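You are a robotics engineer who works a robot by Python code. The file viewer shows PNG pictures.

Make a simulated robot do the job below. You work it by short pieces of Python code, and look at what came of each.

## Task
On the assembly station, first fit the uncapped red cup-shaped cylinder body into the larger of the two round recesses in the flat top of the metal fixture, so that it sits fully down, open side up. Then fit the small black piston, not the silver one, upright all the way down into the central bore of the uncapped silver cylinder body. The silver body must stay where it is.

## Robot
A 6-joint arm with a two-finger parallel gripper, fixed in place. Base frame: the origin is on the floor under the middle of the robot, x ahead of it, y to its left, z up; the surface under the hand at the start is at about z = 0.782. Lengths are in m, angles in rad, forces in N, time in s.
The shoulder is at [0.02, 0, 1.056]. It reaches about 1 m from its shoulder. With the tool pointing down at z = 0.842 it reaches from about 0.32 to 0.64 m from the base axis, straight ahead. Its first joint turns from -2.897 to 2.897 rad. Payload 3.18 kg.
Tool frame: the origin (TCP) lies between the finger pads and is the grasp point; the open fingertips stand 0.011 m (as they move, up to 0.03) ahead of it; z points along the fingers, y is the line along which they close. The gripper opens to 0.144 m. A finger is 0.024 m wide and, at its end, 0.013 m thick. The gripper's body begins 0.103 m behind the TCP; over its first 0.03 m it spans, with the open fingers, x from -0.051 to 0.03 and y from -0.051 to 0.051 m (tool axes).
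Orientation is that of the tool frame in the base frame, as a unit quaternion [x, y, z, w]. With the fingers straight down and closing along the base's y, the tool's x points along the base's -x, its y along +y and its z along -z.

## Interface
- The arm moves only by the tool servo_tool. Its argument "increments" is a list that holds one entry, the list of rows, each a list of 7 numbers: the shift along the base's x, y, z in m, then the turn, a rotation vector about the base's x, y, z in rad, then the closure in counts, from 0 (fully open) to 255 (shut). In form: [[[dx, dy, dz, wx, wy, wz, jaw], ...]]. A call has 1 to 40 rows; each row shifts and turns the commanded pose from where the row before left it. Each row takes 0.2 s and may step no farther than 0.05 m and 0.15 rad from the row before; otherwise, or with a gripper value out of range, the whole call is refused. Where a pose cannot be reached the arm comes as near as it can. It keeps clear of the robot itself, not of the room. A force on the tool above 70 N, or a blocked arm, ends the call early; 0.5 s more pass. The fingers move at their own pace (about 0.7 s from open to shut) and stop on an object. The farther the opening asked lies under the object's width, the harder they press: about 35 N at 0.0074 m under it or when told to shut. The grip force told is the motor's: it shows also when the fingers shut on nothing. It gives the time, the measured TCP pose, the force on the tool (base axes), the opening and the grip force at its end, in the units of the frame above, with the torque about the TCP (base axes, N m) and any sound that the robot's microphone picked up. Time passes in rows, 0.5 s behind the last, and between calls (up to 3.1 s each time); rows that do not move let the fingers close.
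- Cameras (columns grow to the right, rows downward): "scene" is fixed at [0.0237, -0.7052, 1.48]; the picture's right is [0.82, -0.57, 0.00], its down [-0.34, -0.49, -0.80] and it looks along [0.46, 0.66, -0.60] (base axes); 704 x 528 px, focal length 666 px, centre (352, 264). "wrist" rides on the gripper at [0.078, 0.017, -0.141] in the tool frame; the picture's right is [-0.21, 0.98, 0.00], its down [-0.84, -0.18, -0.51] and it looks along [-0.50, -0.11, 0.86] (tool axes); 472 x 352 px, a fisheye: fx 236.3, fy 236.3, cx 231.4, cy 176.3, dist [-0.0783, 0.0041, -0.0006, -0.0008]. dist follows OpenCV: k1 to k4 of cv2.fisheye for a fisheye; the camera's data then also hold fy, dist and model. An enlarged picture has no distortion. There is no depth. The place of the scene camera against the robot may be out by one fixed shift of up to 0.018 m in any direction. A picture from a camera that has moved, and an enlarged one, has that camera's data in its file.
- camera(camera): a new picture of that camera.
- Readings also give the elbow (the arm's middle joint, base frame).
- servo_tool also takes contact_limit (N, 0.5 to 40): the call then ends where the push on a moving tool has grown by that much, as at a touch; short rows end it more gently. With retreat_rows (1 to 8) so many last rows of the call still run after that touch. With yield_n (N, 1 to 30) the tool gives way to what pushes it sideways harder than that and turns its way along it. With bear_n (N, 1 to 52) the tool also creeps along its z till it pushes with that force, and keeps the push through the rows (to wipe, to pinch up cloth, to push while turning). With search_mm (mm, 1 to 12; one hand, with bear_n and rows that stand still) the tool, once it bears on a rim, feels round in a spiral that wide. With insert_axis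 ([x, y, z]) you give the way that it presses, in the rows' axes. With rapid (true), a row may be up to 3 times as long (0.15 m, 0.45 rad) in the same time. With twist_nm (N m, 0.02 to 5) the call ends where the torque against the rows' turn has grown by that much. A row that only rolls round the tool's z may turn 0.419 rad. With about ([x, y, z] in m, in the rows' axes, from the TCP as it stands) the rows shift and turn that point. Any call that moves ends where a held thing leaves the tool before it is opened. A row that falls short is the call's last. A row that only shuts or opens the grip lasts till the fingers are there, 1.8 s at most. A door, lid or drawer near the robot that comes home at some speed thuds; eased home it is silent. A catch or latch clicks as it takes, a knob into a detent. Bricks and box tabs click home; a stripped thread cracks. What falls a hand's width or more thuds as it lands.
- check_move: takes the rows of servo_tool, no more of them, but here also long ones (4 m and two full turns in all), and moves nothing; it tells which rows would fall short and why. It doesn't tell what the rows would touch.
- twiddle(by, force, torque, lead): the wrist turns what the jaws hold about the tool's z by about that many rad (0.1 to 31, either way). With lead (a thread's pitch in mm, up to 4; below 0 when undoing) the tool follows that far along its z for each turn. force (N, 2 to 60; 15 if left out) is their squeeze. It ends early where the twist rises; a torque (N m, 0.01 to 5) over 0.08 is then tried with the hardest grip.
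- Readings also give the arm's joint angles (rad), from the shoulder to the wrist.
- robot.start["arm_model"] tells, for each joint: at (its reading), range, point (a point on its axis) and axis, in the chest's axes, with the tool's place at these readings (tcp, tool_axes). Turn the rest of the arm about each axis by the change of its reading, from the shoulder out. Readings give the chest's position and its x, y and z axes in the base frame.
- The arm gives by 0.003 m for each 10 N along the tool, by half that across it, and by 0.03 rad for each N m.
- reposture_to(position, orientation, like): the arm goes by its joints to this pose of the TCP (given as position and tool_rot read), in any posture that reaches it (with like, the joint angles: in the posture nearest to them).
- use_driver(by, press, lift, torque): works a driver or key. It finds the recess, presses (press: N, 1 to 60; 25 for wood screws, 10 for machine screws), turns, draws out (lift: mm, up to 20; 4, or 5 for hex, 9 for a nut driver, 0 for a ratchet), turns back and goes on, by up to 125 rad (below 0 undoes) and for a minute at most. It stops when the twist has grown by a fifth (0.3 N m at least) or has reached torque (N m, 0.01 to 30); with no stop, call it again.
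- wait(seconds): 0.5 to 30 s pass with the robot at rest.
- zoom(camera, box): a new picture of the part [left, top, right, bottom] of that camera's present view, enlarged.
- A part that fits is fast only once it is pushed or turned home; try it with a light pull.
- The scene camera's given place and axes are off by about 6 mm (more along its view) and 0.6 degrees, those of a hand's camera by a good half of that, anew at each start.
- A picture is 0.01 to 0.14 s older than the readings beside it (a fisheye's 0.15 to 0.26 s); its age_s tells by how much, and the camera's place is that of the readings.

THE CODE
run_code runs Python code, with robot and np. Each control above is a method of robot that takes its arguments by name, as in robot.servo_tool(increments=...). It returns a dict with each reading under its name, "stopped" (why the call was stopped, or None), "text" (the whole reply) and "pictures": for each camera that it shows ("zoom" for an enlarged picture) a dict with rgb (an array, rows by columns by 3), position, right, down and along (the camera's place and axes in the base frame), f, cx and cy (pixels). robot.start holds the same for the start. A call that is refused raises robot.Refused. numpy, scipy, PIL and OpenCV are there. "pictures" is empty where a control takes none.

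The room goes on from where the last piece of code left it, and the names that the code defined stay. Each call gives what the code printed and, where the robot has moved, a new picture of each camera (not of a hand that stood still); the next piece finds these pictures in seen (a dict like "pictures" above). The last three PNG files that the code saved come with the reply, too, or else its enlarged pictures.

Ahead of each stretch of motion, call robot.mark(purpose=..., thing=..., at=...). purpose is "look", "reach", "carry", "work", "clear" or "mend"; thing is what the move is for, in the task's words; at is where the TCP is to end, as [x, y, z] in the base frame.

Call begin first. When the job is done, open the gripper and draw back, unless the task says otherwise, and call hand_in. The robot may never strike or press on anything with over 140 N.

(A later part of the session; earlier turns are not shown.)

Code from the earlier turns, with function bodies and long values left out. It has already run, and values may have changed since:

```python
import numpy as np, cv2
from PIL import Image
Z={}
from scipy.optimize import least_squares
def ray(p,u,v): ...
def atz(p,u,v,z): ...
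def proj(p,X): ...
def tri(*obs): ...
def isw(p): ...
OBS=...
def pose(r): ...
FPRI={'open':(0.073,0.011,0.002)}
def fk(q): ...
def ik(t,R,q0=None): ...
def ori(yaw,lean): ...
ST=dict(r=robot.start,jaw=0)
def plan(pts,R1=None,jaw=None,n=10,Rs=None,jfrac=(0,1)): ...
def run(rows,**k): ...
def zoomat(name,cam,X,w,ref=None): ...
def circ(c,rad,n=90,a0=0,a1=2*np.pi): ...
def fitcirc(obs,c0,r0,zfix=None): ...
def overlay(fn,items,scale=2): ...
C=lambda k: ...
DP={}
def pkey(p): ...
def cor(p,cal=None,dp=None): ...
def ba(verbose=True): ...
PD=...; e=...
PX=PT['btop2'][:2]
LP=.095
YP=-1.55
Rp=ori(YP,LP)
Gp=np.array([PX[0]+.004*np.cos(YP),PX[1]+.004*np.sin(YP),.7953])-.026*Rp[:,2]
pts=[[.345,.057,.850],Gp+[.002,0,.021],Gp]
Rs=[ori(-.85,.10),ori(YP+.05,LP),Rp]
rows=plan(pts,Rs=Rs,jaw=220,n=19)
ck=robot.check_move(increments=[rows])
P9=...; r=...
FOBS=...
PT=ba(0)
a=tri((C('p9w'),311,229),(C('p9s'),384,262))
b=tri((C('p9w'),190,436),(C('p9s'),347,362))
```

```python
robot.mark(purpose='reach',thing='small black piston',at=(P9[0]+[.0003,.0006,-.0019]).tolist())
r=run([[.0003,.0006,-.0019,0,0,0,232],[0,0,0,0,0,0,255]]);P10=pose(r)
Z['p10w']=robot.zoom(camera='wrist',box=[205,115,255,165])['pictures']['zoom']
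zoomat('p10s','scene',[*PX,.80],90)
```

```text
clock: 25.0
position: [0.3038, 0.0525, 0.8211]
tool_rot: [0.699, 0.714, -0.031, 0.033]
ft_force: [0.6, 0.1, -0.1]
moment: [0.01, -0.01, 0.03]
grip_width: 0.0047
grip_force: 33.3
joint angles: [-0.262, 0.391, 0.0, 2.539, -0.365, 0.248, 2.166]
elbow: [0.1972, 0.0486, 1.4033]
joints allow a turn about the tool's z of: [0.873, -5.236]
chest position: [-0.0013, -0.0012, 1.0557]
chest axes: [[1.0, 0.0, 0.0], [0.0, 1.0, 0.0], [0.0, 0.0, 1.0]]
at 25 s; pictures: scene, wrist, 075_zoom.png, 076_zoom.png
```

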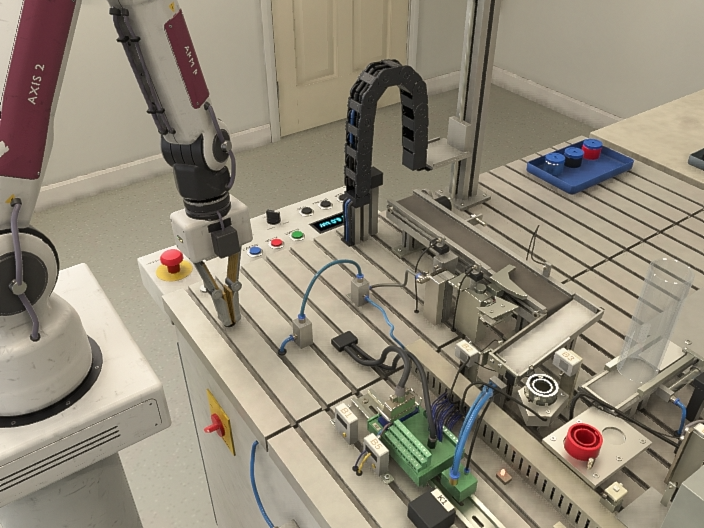

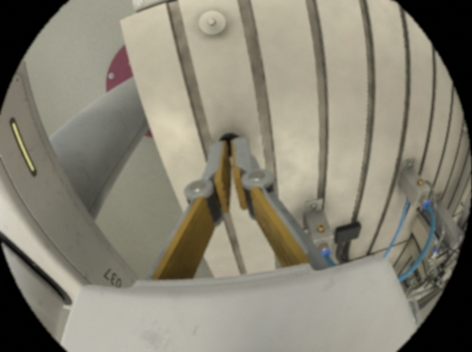

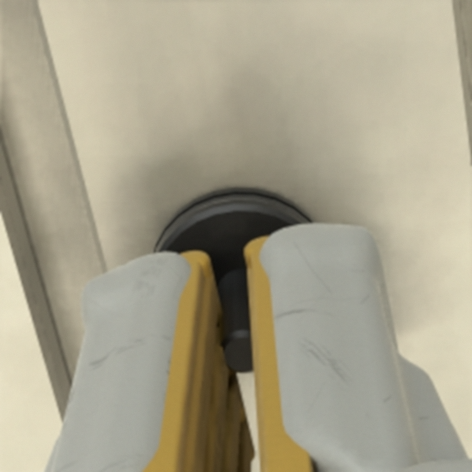

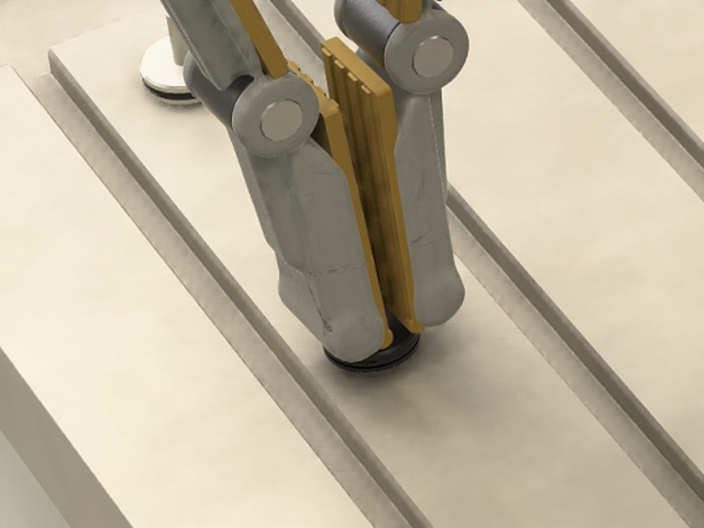

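```python
pb=P10[1].T@(np.array([.3042,.0545,.7815])-P10[0]);up=P10[1].T@[0,0,1.];print(pb,up)
BOO=[(Z['body'],[(215,228),(401,245),(298,170),(320,302)]),(Z['b1w'],[(111,195),(178,140),(403,338),(335,400)]),(Z['b4w'],[(312,240),(190,394),(210,129),(93,275)])]
BIO=[(Z['body'],[(257,234),(359,246),(303,204),(314,277)]),(Z['b1w'],[(185,232),(220,204),(343,315),(308,346)]),(Z['b4w'],[(141,275),(259,258),(207,199),(192,337)])]
BI,e=fitcirc(BIO,[.558,-.352,.84],.011);print('bore',BI,e)
YB=-.3;Rb=ori(YB,.091)
Hb=np.array([BI[0],BI[1],.8515])-Rb@pb;print(Hb,ik(Hb,Rb)[0])
pts=[[.306,.050,.875],[.34,-.015,.94],[.47,-.22,.955],Hb+[-.006,.009,.035],Hb]
Rs=[ori(YP,.091),ori(-1.35,.10),ori(-.7,.13),ori(YB,.135),Rb]
print([ik(np.array(p),R)[0][[3,5]] for p,R in zip(pts,Rs)])
rows=plan(pts,Rs=Rs,n=23);A=np.array(rows);print(np.linalg.norm(A[:,:3],axis=1).max(),np.linalg.norm(A[:,3:6],axis=1).max())
ck=robot.check_move(increments=[rows]);print(ck['text'])
if 'every row' in ck['text']:
    robot.mark(purpose='carry',thing='small black piston',at=Hb.tolist())
    r=run(rows);P11=pose(r)
    Z['b11w']=robot.zoom(camera='wrist',box=[190,90,270,170])['pictures']['zoom']
    Z['b11s']=robot.zoom(camera='scene',box=[490,345,610,435])['pictures']['zoom']
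    Z['p11w']=robot.zoom(camera='wrist',box=[205,115,255,165])['pictures']['zoom']
```

```text
[0.0056 0.0004 0.0393] [-0.0904  0.0019 -0.9959]
bore [ 0.5528 -0.3554  0.845   0.0108] 0.00018211205245562937
[ 0.5545 -0.3564  0.8911] [ 0.5991  0.8129 -0.      1.3057  0.0334  0.9361 -0.3177]
[array([2.503 , 0.4485]), array([2.3759, 0.6598]), array([1.878 , 0.7489]), array([1.3795, 0.9133]), array([1.3057, 0.9361])]
0.04411378214362566 0.1073339254759244
every row is in reach
clock: 30.0
position: [0.554, -0.3574, 0.8886]
tool_rot: [0.15, 0.988, -0.008, 0.047]
ft_force: [0.0, 0.6, 0.0]
moment: [-0.03, 0.01, 0.02]
grip_width: 0.0047
grip_force: 32.5
joint angles: [0.6, 0.815, 0.0, 1.311, 0.031, 0.927, -0.316]
elbow: [0.2809, -0.1762, 1.2984]
joints allow a turn about the tool's z of: [3.316, -2.618]
chest position: [-0.0013, -0.0012, 1.0557]
chest axes: [[1.0, 0.0, 0.0], [0.0, 1.0, 0.0], [0.0, 0.0, 1.0]]
at 30 s; pictures: scene, wrist, 080_zoom.png, 081_zoom.png, 082_zoom.png
```

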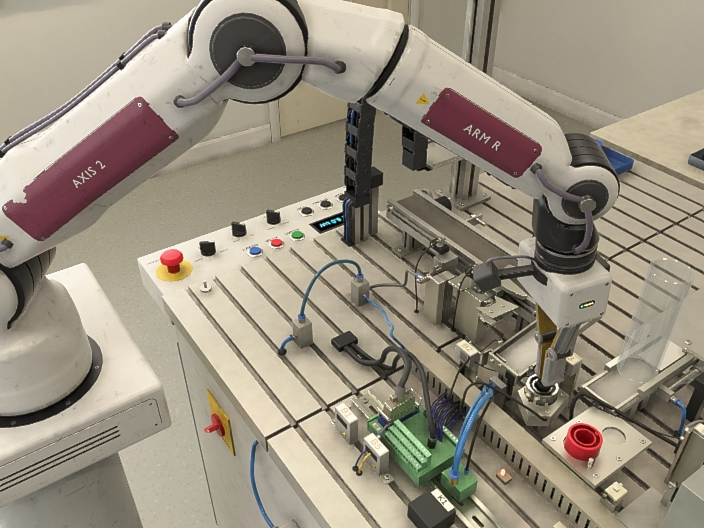

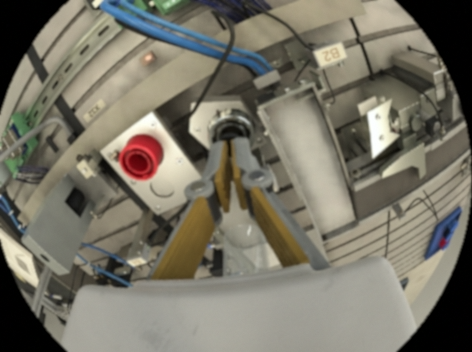

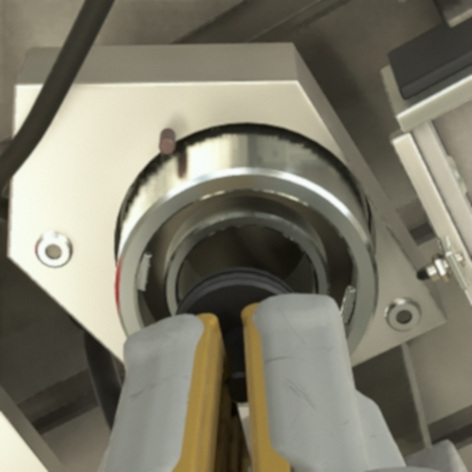

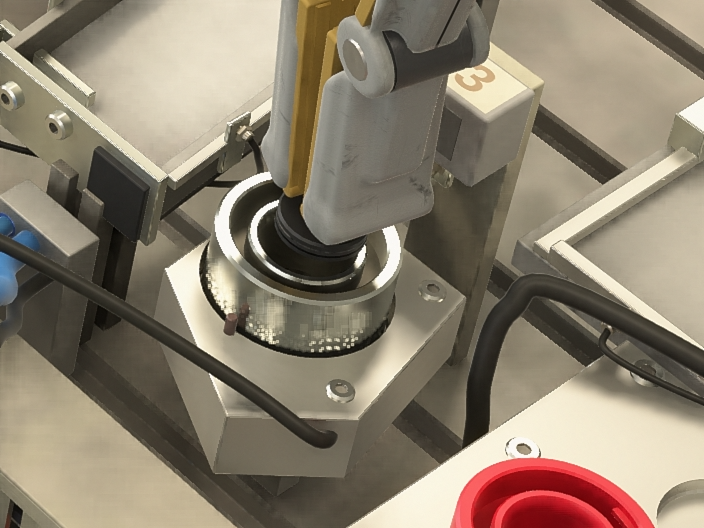

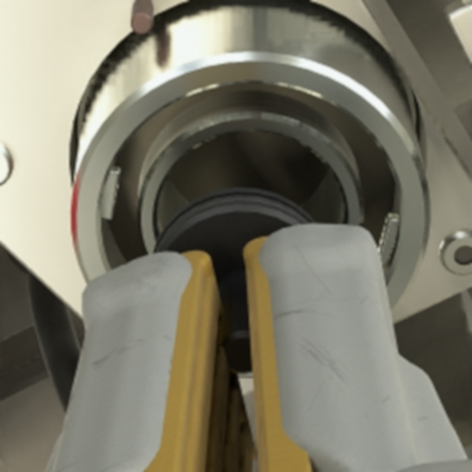

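```python
OBS['bs2'].append((Z['b11w'],54,250));OBS['bs3']=[(Z['b4w'],326,156),(Z['b11w'],404,316)]
OBS['bpin']=[(Z['body'],231,317),(Z['b11w'],168,147),(Z['b4w'],72,263),(Z['b1w'],182,115)]
FOBS+=[(Z['p11w'],210,251,P11,1,-1,'5'),(Z['p11w'],242,241,P11,1,1,'5'),(Z['b11s'],294,198,P11,1,1,'5'),(Z['p10s'],413,336,P10,-1,1,'5'),(Z['p10s'],394,344,P10,-1,-1,'5')]
FPRI['5']=(0.002,0.026,0.003)
PT=ba(1)
def big(p,box,s,gam=.6):
    l,t,rr,b=box;im=(255*(p['rgb'][t:b,l:rr]/255.)**gam).astype(np.uint8)
    q=dict(p);q['rgb']=cv2.resize(im,None,fx=s,fy=s,interpolation=cv2.INTER_CUBIC);q['f']=p['f']*s;q['cx']=(p['cx']-l)*s;q['cy']=(p['cy']-t)*s;return q
Z['Bs']=big(Z['b11s'],(205,160,410,310),5);Z['Bw']=big(Z['p11w'],(60,40,440,390),2.5)
Image.fromarray(Z['Bs']['rgb']).save('a.png');Image.fromarray(Z['Bw']['rgb']).save('b.png')
```

```text
btop [0.3876 0.0595 0.8007] [0.19 0.19]
stop [0.3109 0.1534 0.8013] [0.05 0.05 0.1 ]
grom [ 0.563  -0.0935  0.7827] [0.2 0.2]
scr1 [ 0.5901 -0.1548  0.8668] [0.1 0.1]
redb [0.4797 0.2134 0.7796] [0.01 0.01]
fs1 [ 0.5094 -0.4136  0.8313] [0.24 0.19 0.08 0.04]
fs2 [ 0.5554 -0.4148  0.8316] [0.03 0.06 0.14 0.1 ]
fs3 [ 0.5501 -0.4778  0.8313] [0.08 0.15 0.08]
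fhole [ 0.5284 -0.4408  0.8255] [0.02 0.02]
fcorner [ 0.4986 -0.407   0.8296] [0.44 0.15 0.31]
bs1 [ 0.575  -0.3737  0.8316] [0.27 0.28 0.04]
d1 [ 0.6707 -0.1749  0.88  ] [0.16 0.07 0.1 ]
d2 [ 0.6746 -0.1852  0.8793] [0.07 0.07]
d3 [ 0.6548 -0.188   0.8793] [0.21 0.16 0.18]
d4 [ 0.6245 -0.1809  0.8798] [0.07 0.07]
rail [ 0.6487 -0.1604  0.8728] [0.05 0.24 0.19]
bs2 [ 0.5366 -0.3813  0.8312] [0.24 0.05 0.09 0.33]
btop2 [0.3045 0.0546 0.8002] [0.05 0.15 0.13 0.07]
bs3 [ 0.5756 -0.3377  0.8299] [0.09 0.09]
bpin [ 0.5295 -0.3557  0.8356] [0.02 0.13 0.04 0.07]
open [0.0722 0.0092]
65 [0.0336 0.0306]
53 [0.0272 0.0299]
40 [0.0195 0.0297]
20 [0.0102 0.0274]
5 [0.0018 0.027 ]
{'s': array([-0.0085,  0.0022, -0.0041,  0.002 , -0.0024,  0.005 ]), 'w': array([-0.0003,  0.0002,  0.001 , -0.0009,  0.0017,  0.0015])}
[[ 0.0008  0.     -0.      0.      0.0021  0.0006]
 [ 0.      0.0007  0.     -0.0019  0.      0.    ]
 [-0.0003  0.0005  0.0004 -0.0023 -0.0015 -0.0012]
 [-0.0003  0.0013  0.0001 -0.0045 -0.0007 -0.0009]
 [ 0.     -0.001  -0.0002  0.0024  0.     -0.0002]
 [-0.0006 -0.0009 -0.0002  0.0023 -0.002  -0.0002]
 [-0.0004 -0.     -0.0002  0.001  -0.0002  0.0027]
 [-0.0011  0.0001  0.0001 -0.0004 -0.0024 -0.0005]]
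at 30 s; pictures: a.png, b.png
```

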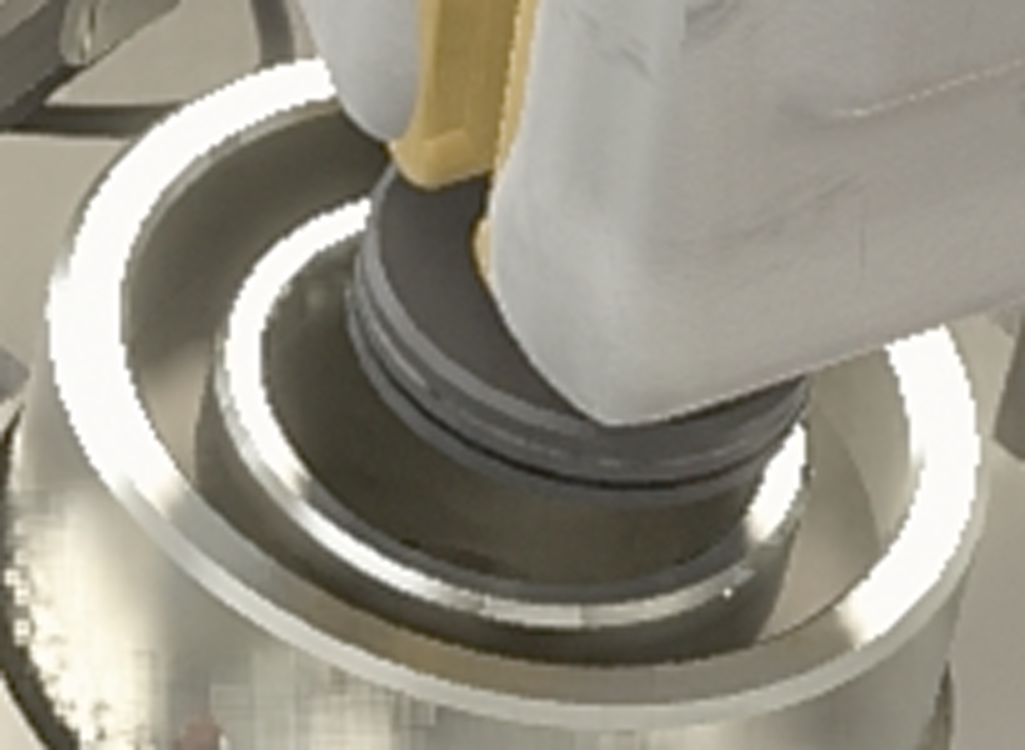

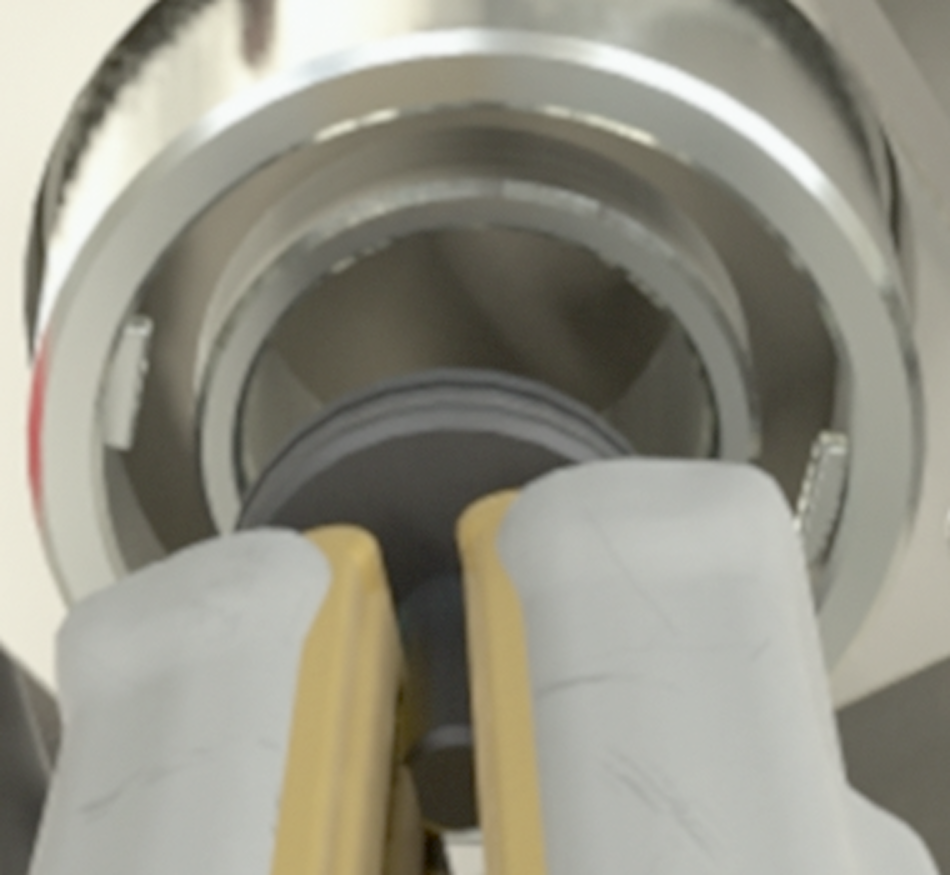

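```python
B1,e=fitcirc([(Z['Bs'],[(262,360),(300,265),(360,232),(300,462),(420,555),(580,587),(700,555),(760,480)]),(Z['Bw'],[(241,420),(275,325),(360,255),(480,225),(600,255),(680,325),(720,430)])],[.552,-.355,.845],.0105);print('bore',B1,e)
B2,e=fitcirc([(Z['Bs'],[(124,330),(165,195),(250,122),(325,99),(195,490),(400,632),(600,667),(770,640),(860,590),(917,460)]),(Z['Bw'],[(100,430),(140,290),(230,185),(350,122),(480,103),(640,138),(770,230),(850,390)])],[.552,-.355,.845],.017);print('outer ring inner',B2,e)
D1,e=fitcirc([(Z['Bs'],[(377,235),(392,180),(410,320),(480,383),(560,415)]),(Z['Bw'],[(270,522),(330,463),(390,436),(450,428),(520,438),(570,460)])],[.552,-.355,.853],.0095);print('disc top',D1,e)
D2,e=fitcirc([(Z['Bs'],[(346,310),(370,385),(440,452),(530,492),(630,504),(720,487),(770,455)]),(Z['Bw'],[(455,368),(380,380),(310,418),(255,485),(530,379),(590,410),(632,452)])],[.552,-.355,.853],.0095);print('disc bottom',D2,e)
print('rod top',[atz(C('Bw'),449,785,z) for z in (.866,.867,.868)])
print('pred',P11[0]+P11[1]@pb,P11[1]@up)
print('tip corner',tri((C('Bs'),432,190),(C('Bw'),457,510)))
print('old bore',fitcirc(BIO,[.558,-.352,.84],.011))
overlay('a.png',[(Z[k],[circ(c[:3],c[3],120) for c in (B1,B2,D1,D2)]) for k in ('Bs','Bw')],1)
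```

```text
bore [ 0.5521 -0.355   0.8452  0.0109] 0.00016844484289296754
outer ring inner [ 0.552  -0.3551  0.8469  0.0171] 0.00021149074213521374
disc top [ 0.5554 -0.3575  0.8538  0.0104] 0.0005377248843856578
disc bottom [ 0.5533 -0.3571  0.8492  0.009 ] 0.00042627271580383493
rod top [array([ 0.555 , -0.3585,  0.866 ]), array([ 0.5545, -0.3582,  0.867 ]), array([ 0.5539, -0.3579,  0.868 ])]
pred [ 0.5524 -0.3566  0.849 ] [-0.0035  0.0048  1.    ]
tip corner (array([ 0.5462, -0.3531,  0.8605]), [0.0004753584513440295, 0.0004753584513439168])
old bore (array([ 0.5522, -0.355 ,  0.8451,  0.0108]), np.float64(0.00019084302971571188))
at 30 s; pictures: a.png
```

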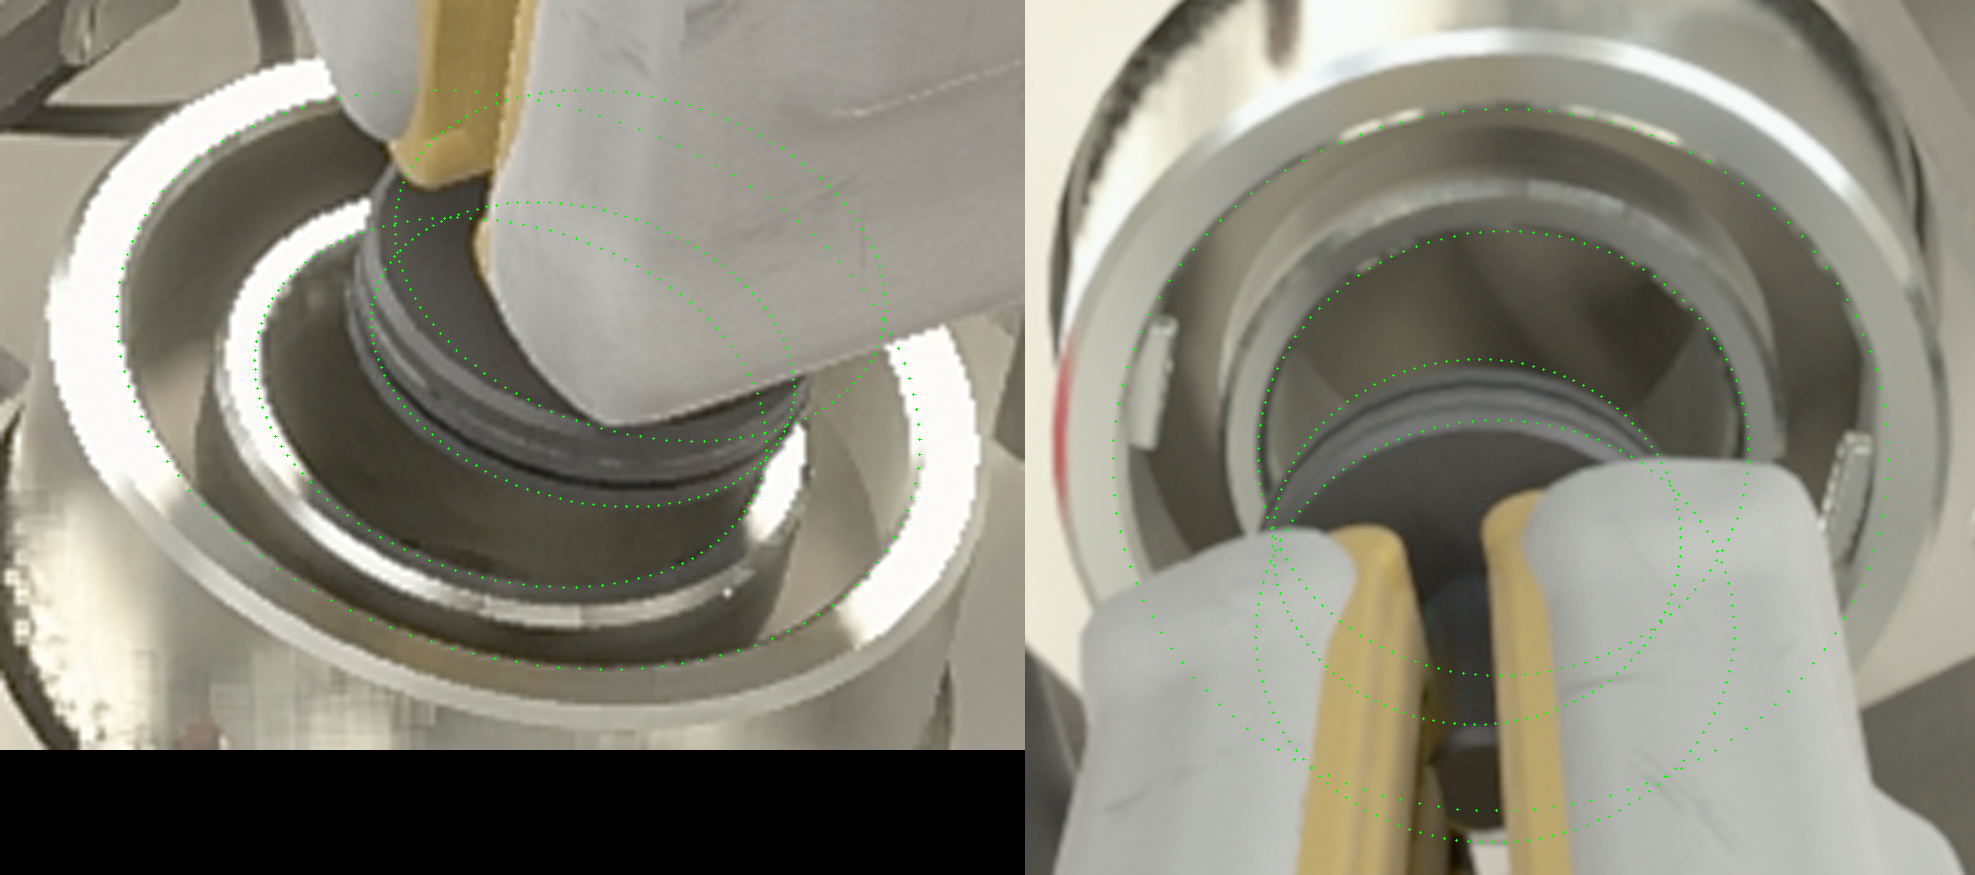

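```python
r=robot.wait(seconds=.5);ST['r']=r;print(r['text']);P12=pose(r)
Z['b12w']=robot.zoom(camera='wrist',box=[190,90,270,170])['pictures']['zoom']
Z['b12s']=robot.zoom(camera='scene',box=[490,345,610,435])['pictures']['zoom']
Z['p12w']=robot.zoom(camera='wrist',box=[205,115,255,165])['pictures']['zoom']
Z['Bs2']=big(Z['b12s'],(205,160,410,310),5);Z['Bw2']=big(Z['p12w'],(60,40,440,390),2.5)
Image.fromarray(Z['Bs2']['rgb']).save('a.png');Image.fromarray(Z['Bw2']['rgb']).save('b.png');Image.fromarray(Z['b12w']['rgb']).save('c.png')
print(Z['b12w']['position'],Z['b11w']['position'])
```

```text
clock: 30.5
position: [0.5541, -0.3573, 0.8889]
tool_rot: [0.15, 0.988, -0.009, 0.046]
ft_force: [0.4, 0.2, -0.4]
mean force: [-0.04, -0.04, 0.09]
moment: [-0.04, 0.0, 0.02]
grip_width: 0.0047
grip_force: 32.7
joint angles: [0.599, 0.815, 0.0, 1.311, 0.031, 0.927, -0.314]
elbow: [0.2809, -0.1762, 1.2984]
chest position: [-0.0013, -0.0012, 1.0557]
chest axes: [[1.0, 0.0, 0.0], [0.0, 1.0, 0.0], [0.0, 0.0, 1.0]]
[ 0.4714 -0.3132  1.0226] [ 0.4713 -0.3134  1.0223]
at 31 s; pictures: scene, wrist, a.png, b.png, c.png
```

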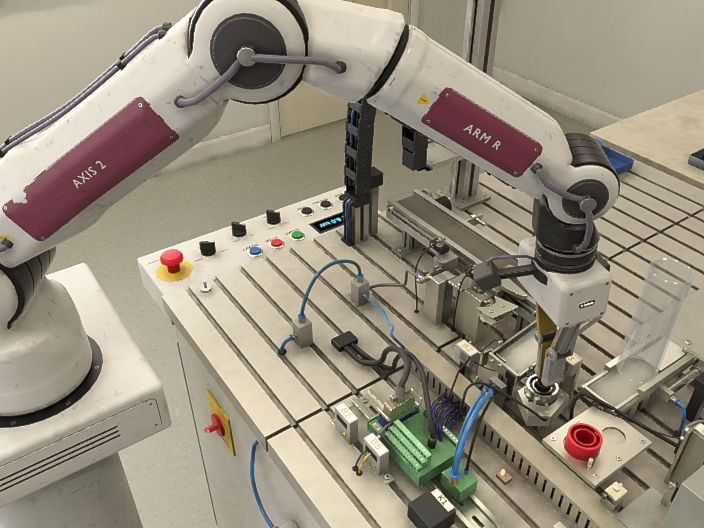

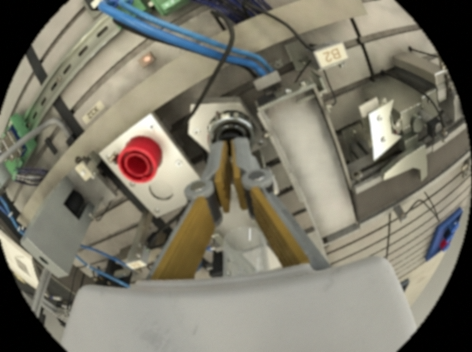

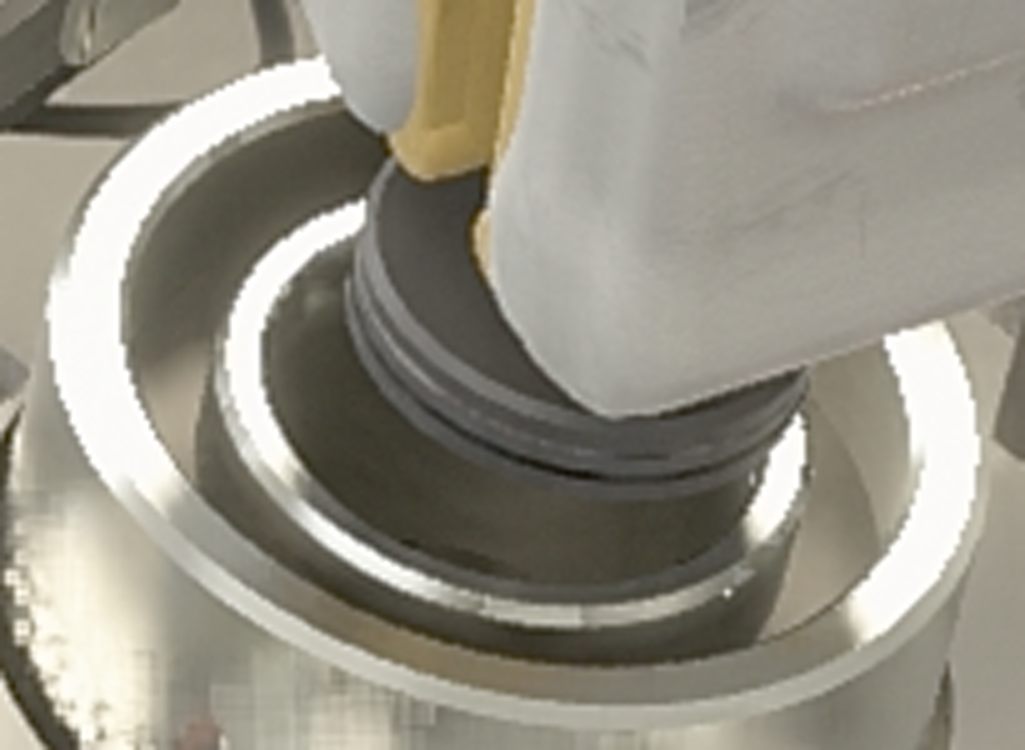

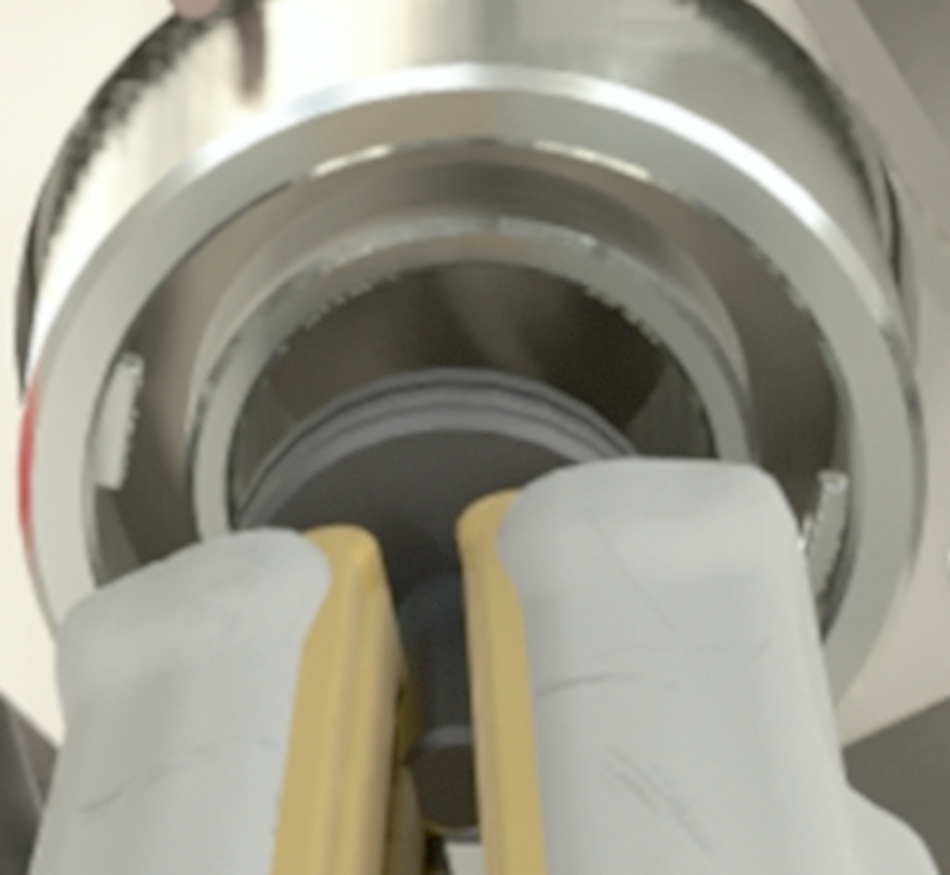

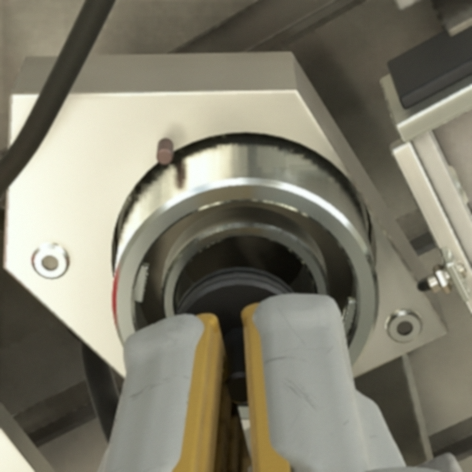

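```python
for n in ('bs2','bs3','bpin'): OBS[n]=[o for o in OBS[n] if o[0] is not Z['b11w']]
OBS['bs2'].append((Z['b12w'],50,261));OBS['bs3'].append((Z['b12w'],405,327));OBS['bpin'].append((Z['b12w'],165,157))
FOBS[:]=[o for o in FOBS if o[3] is not P11]+[(Z['p12w'],210,251,P12,1,-1,'5'),(Z['p12w'],242,241,P12,1,1,'5'),(Z['Bs2'],432,184,P12,1,1,'5')]
PT=ba(0);print(DP[pkey(Z['b12w'])])
B1,e=fitcirc([(Z['Bs2'],[(262,360),(300,265),(360,232),(300,462),(420,555),(580,587),(700,555),(760,480)]),(Z['Bw2'],[(231,465),(272,350),(360,283),(475,260),(590,284),(675,355),(716,450)])],[.552,-.355,.845],.0105);print('bore',B1,e)
B2,e=fitcirc([(Z['Bs2'],[(124,330),(165,195),(250,122),(325,99),(195,490),(400,632),(600,667),(770,640),(860,590),(917,460)]),(Z['Bw2'],[(87,480),(128,325),(215,222),(340,156),(490,139),(640,174),(770,265),(851,430)])],[.552,-.355,.845],.017);print('outer ring inner',B2,e)
DT=[(Z['Bs2'],[(377,228),(392,175),(410,312),(480,375),(560,407)]),(Z['Bw2'],[(270,522),(330,463),(390,436),(450,428),(520,438),(570,460)])]
DB=[(Z['Bs2'],[(345,302),(370,378),(440,445),(530,484),(630,496),(720,480),(770,447)]),(Z['Bw2'],[(455,368),(380,380),(310,418),(255,485),(530,379),(590,410),(632,452)])]
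D1,e=fitcirc(DT,[.552,-.355,.853],.0095);print('disc top',D1,e)
D2,e=fitcirc(DB,[.552,-.355,.853],.0095);print('disc bottom',D2,e)
for z in (.8485,.8495,.8505): print(z,[fitcirc([o],[.552,-.355,.853],.0095,zfix=z)[0][[0,1,3]] for o in DB])
print('rod top',[atz(C('Bw2'),449,785,z) for z in (.866,.867,.868)])
print('pred',P12[0]+P12[1]@pb,P12[1]@up)
print('tip corner',tri((C('Bs2'),432,184),(C('Bw2'),457,510)))
overlay('a.png',[(Z[k],[circ(c[:3],c[3],120) for c in (B1,B2,D1,D2)]) for k in ('Bs2','Bw2')],1)
```

```text
[-0.0003  0.0006  0.0003 -0.0021 -0.0008 -0.0003]
bore [ 0.5524 -0.3552  0.845   0.0109] 0.00016265677830546354
outer ring inner [ 0.5523 -0.3553  0.8468  0.0171] 0.00017300863094131926
disc top [ 0.5528 -0.3568  0.8546  0.0089] 0.0001522332768936193
disc bottom [ 0.5533 -0.3568  0.8502  0.0098] 0.00010707038380579414
0.8485 [array([ 0.5547, -0.3559,  0.0097]), array([ 0.5536, -0.3569,  0.0095])]
0.8495 [array([ 0.5538, -0.3565,  0.0097]), array([ 0.5531, -0.3567,  0.0095])]
0.8505 [array([ 0.553 , -0.3571,  0.0097]), array([ 0.5526, -0.3564,  0.0094])]
rod top [array([ 0.554 , -0.3577,  0.866 ]), array([ 0.5535, -0.3575,  0.867 ]), array([ 0.553 , -0.3572,  0.868 ])]
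pred [ 0.5524 -0.3565  0.8493] [-0.0012  0.0065  1.    ]
tip corner (array([ 0.5463, -0.3529,  0.86  ]), [0.00022621202303953517, 0.00022621202303947302])
at 31 s; pictures: a.png
```

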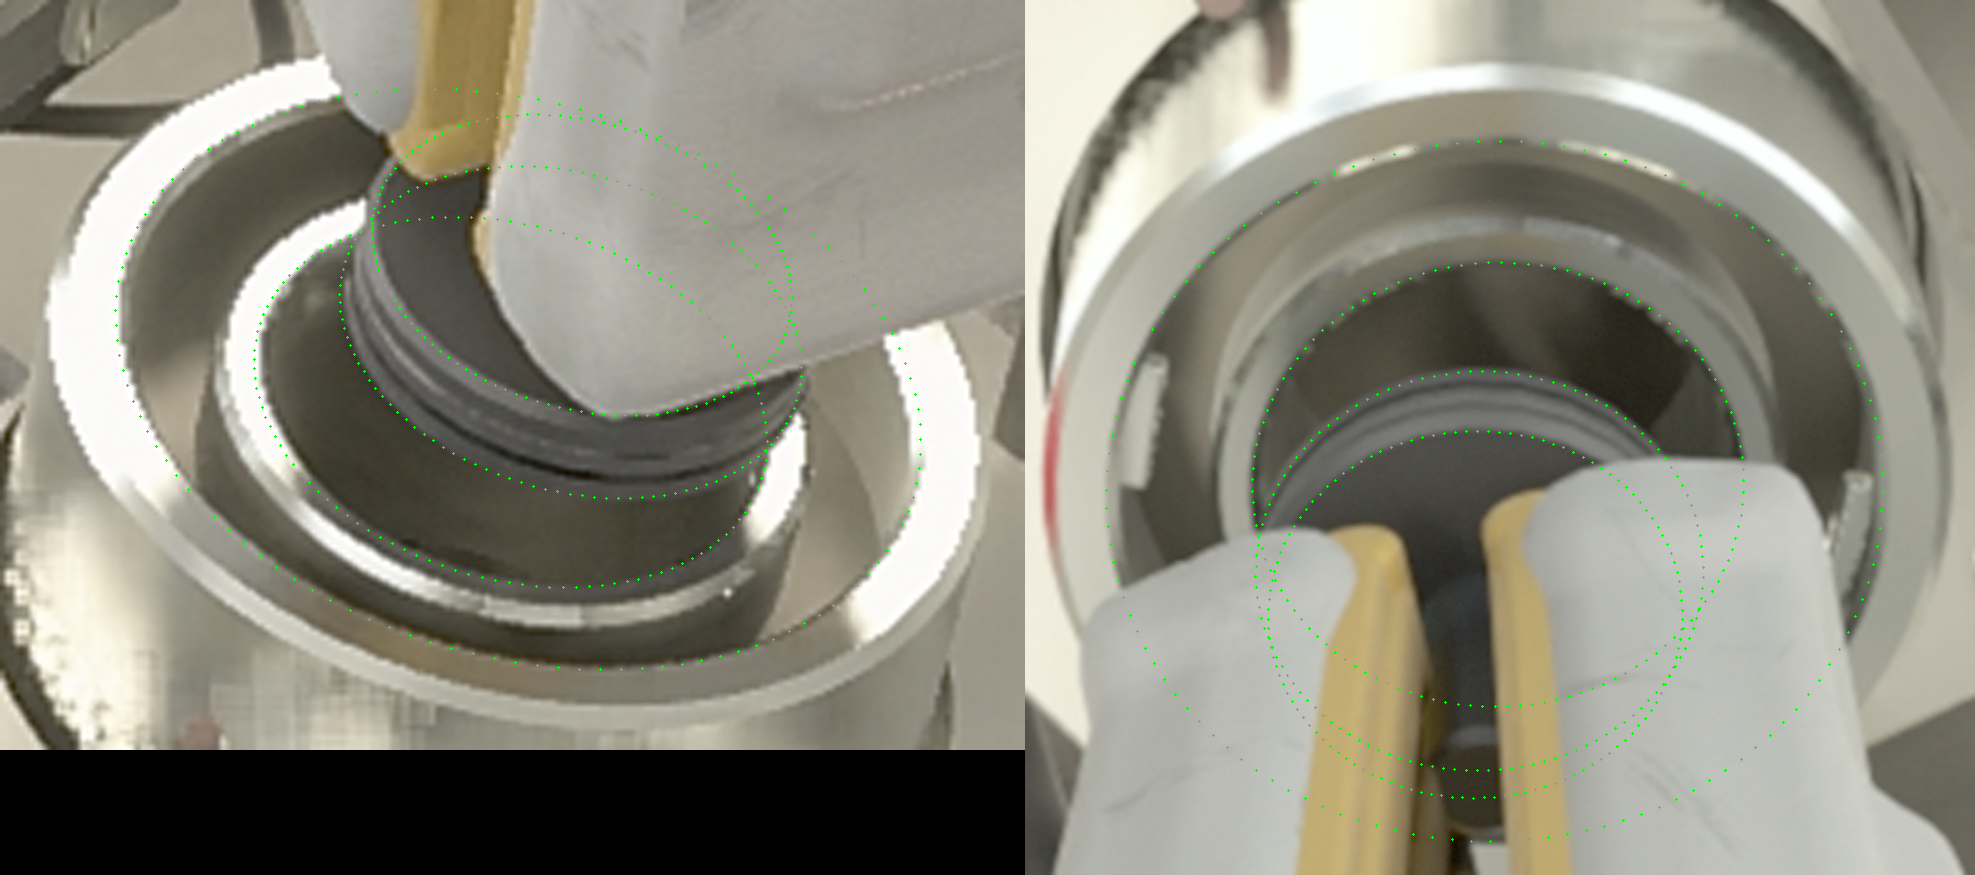

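```python
robot.mark(purpose='carry',thing='small black piston',at=(P12[0]+[-.0006,.0017,-.0115]).tolist())
r=run([[-.0004,.0011,-.0015,0,0,0,255],[-.0002,.0006,-.0015,0,0,0,255],[0,0,0,0,0,0,255]],contact_limit=3);P13=pose(r)
Z['b13s']=robot.zoom(camera='scene',box=[490,345,610,435])['pictures']['zoom']
Z['p13w']=robot.zoom(camera='wrist',box=[205,115,255,165])['pictures']['zoom']
Z['Bs3']=big(Z['b13s'],(205,160,410,310),5);Z['Bw3']=big(Z['p13w'],(60,40,440,390),2.5)
Image.fromarray(Z['Bs3']['rgb']).save('a.png');Image.fromarray(Z['Bw3']['rgb']).save('b.png')
print(P13[0]+P13[1]@pb-(P12[0]+P12[1]@pb))
```

```text
clock: 31.4
position: [0.5545, -0.3549, 0.8858]
tool_rot: [0.15, 0.988, -0.009, 0.046]
ft_force: [0.4, -0.8, 0.2]
moment: [-0.02, 0.0, -0.01]
grip_width: 0.0047
grip_force: 32.8
joint angles: [0.597, 0.815, 0.0, 1.319, 0.031, 0.918, -0.312]
elbow: [0.2809, -0.1762, 1.2984]
joints allow a turn about the tool's z of: [3.316, -2.618]
chest position: [-0.0013, -0.0012, 1.0557]
chest axes: [[1.0, 0.0, 0.0], [0.0, 1.0, 0.0], [0.0, 0.0, 1.0]]
[ 0.0004  0.0024 -0.0031]
at 31 s; pictures: scene, wrist, a.png, b.png
```

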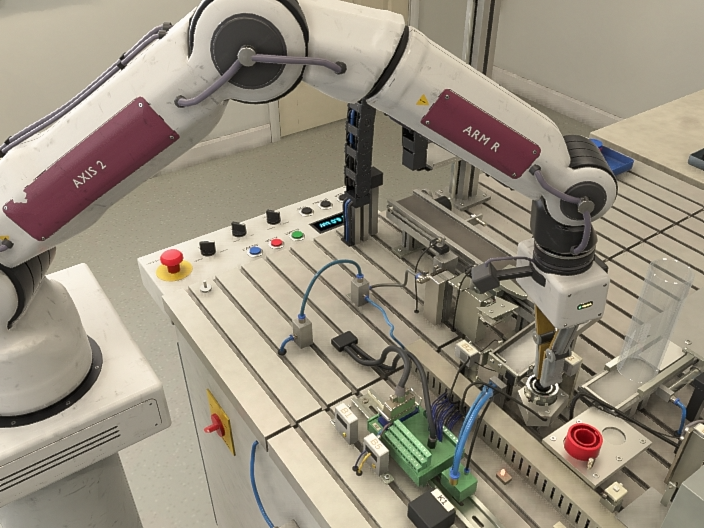

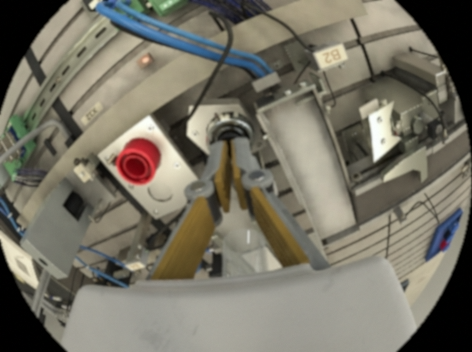

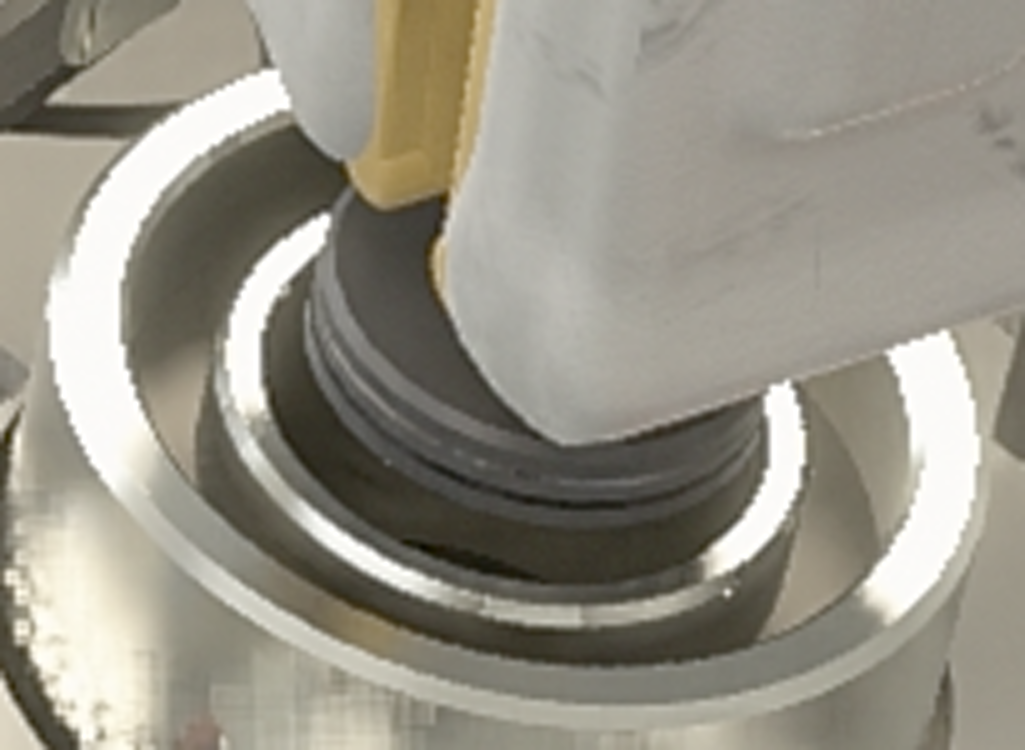

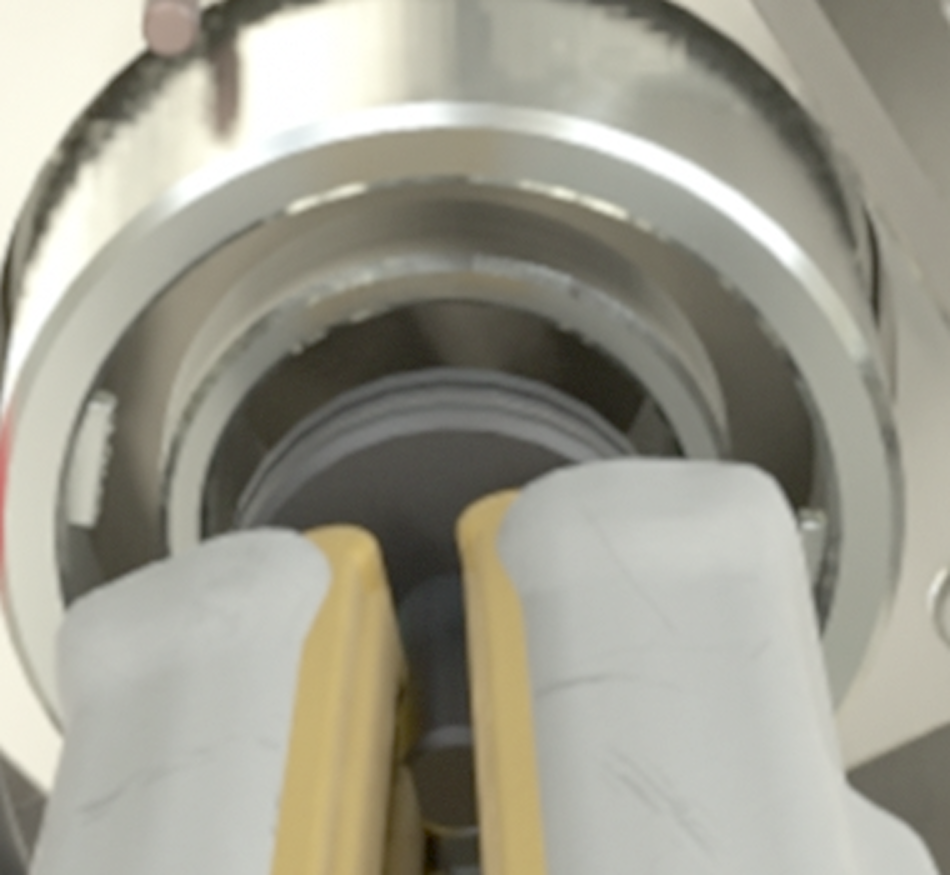

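```python
def shift(a,b,box,m=40):
    l,t,rr,bb=box;A=cv2.cvtColor(a['rgb'],cv2.COLOR_RGB2GRAY);B=cv2.cvtColor(b['rgb'],cv2.COLOR_RGB2GRAY)
    res=cv2.matchTemplate(B,A[t:bb,l:rr],cv2.TM_CCOEFF_NORMED);_,mx,_,loc=cv2.minMaxLoc(res);return np.array(loc)-[l,t],mx
ds,m1=shift(Z['Bs2'],Z['Bs3'],(380,100,700,470));print(ds,m1)
def offs(ds,bw):
    cs,cw=C('Bs2'),C('Bw2')
    def res(d):
        e1=(proj(cs,D2[:3]+d)[0]-proj(cs,D2[:3])[0]-ds)/23000*2
        q=dict(cw);q['position']=cw['position']+d
        return np.r_[e1,[np.linalg.norm(atz(q,u,v,B1[2])[:2]-B1[:2])-.01078 for u,v in bw]]
    s=least_squares(res,np.zeros(3),x_scale=.001);return s.x,s.fun
d,f=offs(ds,[(203,520),(245,395),(330,328),(455,298),(565,327),(645,392),(683,455)]);print(d,f,'disc-bore',D2[:3]+d-B1[:3],D1[:3]+d-B1[:3])
```

```text
[-42  27] 0.9932544231414795
[-0.0001  0.0014 -0.0027] [ 0.0006 -0.0002 -0.      0.0003  0.0003  0.0004  0.0003  0.0001  0.0002] disc-bore [ 0.0008 -0.0002  0.0025] [ 0.0004 -0.0002  0.007 ]
at 31 s; pictures: none, as the robot has not moved
```

```python
robot.mark(purpose='carry',thing='small black piston',at=(P13[0]+[-.0005,.0003,-.0087]).tolist())
rows=[[-.0004,.0002,-.0009,0,0,0,255],[-.0001,.0001,-.001,0,0,0,255],[0,0,-.001,0,0,0,255],[0,0,-.001,0,0,0,255],[0,0,-.0012,0,0,0,255],[0,0,-.0013,0,0,0,255],[0,0,-.0013,0,0,0,255],[0,0,-.001,0,0,0,255]]
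r=run(rows,contact_limit=2.5);P14=pose(r)
Z['b14s']=robot.zoom(camera='scene',box=[490,345,610,435])['pictures']['zoom']
Z['p14w']=robot.zoom(camera='wrist',box=[195,105,265,175])['pictures']['zoom']
print(P14[0]-P13[0])
```

```text
clock: 33.4
position: [0.5538, -0.3574, 0.8777]
tool_rot: [0.15, 0.988, -0.008, 0.047]
ft_force: [0.6, 0.1, -0.6]
moment: [0.02, -0.01, 0.02]
grip_width: 0.0047
grip_force: 32.9
joint angles: [0.599, 0.824, 0.0, 1.328, 0.031, 0.901, -0.316]
elbow: [0.2795, -0.1767, 1.2972]
joints allow a turn about the tool's z of: [3.316, -2.618]
chest position: [-0.0013, -0.0012, 1.0557]
chest axes: [[1.0, 0.0, 0.0], [0.0, 1.0, 0.0], [0.0, 0.0, 1.0]]
[-0.0007 -0.0025 -0.0081]
at 33 s; pictures: scene, wrist, 094_zoom.png, 095_zoom.png
```

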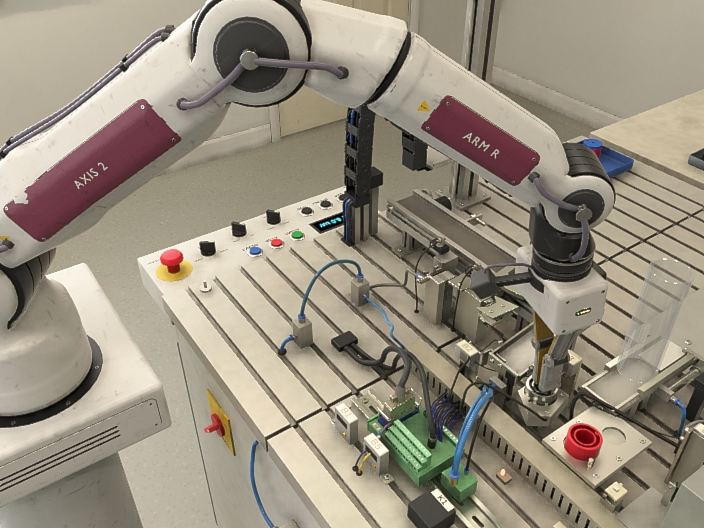

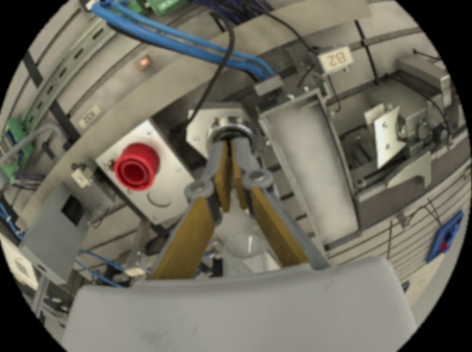

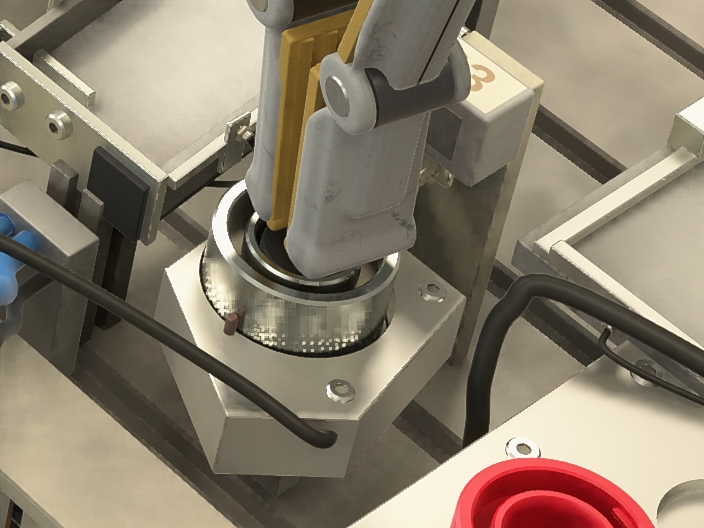

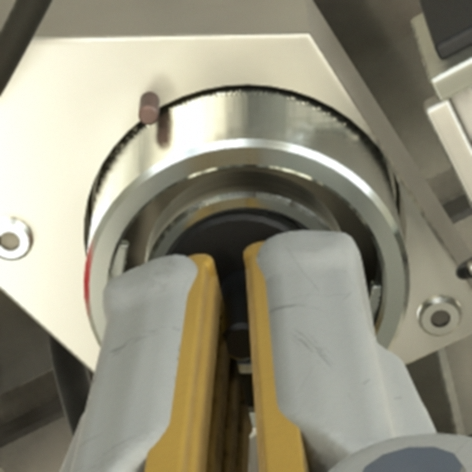

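```python
print('tip corner',tri((C('b14s'),277,232),(C('p14w'),242,248)))
robot.mark(purpose='clear',thing='small black piston',at=P14[0].tolist())
r=run([[0,0,0,0,0,0,230]]);P15=pose(r)
Z['b15s']=robot.zoom(camera='scene',box=[490,345,610,435])['pictures']['zoom']
Z['p15w']=robot.zoom(camera='wrist',box=[195,105,265,175])['pictures']['zoom']
Image.fromarray(big(Z['b15s'],(180,130,440,380),3)['rgb']).save('a.png');Image.fromarray(big(Z['p15w'],(60,60,420,420),2)['rgb']).save('b.png')
```

```text
tip corner (array([ 0.5446, -0.352 ,  0.8491]), [0.0006099093955055856, 0.0006099093955054308])
clock: 34.1
position: [0.5538, -0.3574, 0.8779]
tool_rot: [0.15, 0.988, -0.009, 0.046]
ft_force: [-0.7, 0.0, 0.5]
mean force: [0.18, 0.2, 0.24]
moment: [0.02, 0.0, -0.02]
grip_width: 0.0138
grip_force: 0.2
joint angles: [0.599, 0.824, 0.0, 1.328, 0.031, 0.901, -0.316]
elbow: [0.2795, -0.1767, 1.2972]
joints allow a turn about the tool's z of: [3.316, -2.618]
chest position: [-0.0013, -0.0012, 1.0557]
chest axes: [[1.0, 0.0, 0.0], [0.0, 1.0, 0.0], [0.0, 0.0, 1.0]]
at 34 s; pictures: scene, wrist, a.png, b.png
```

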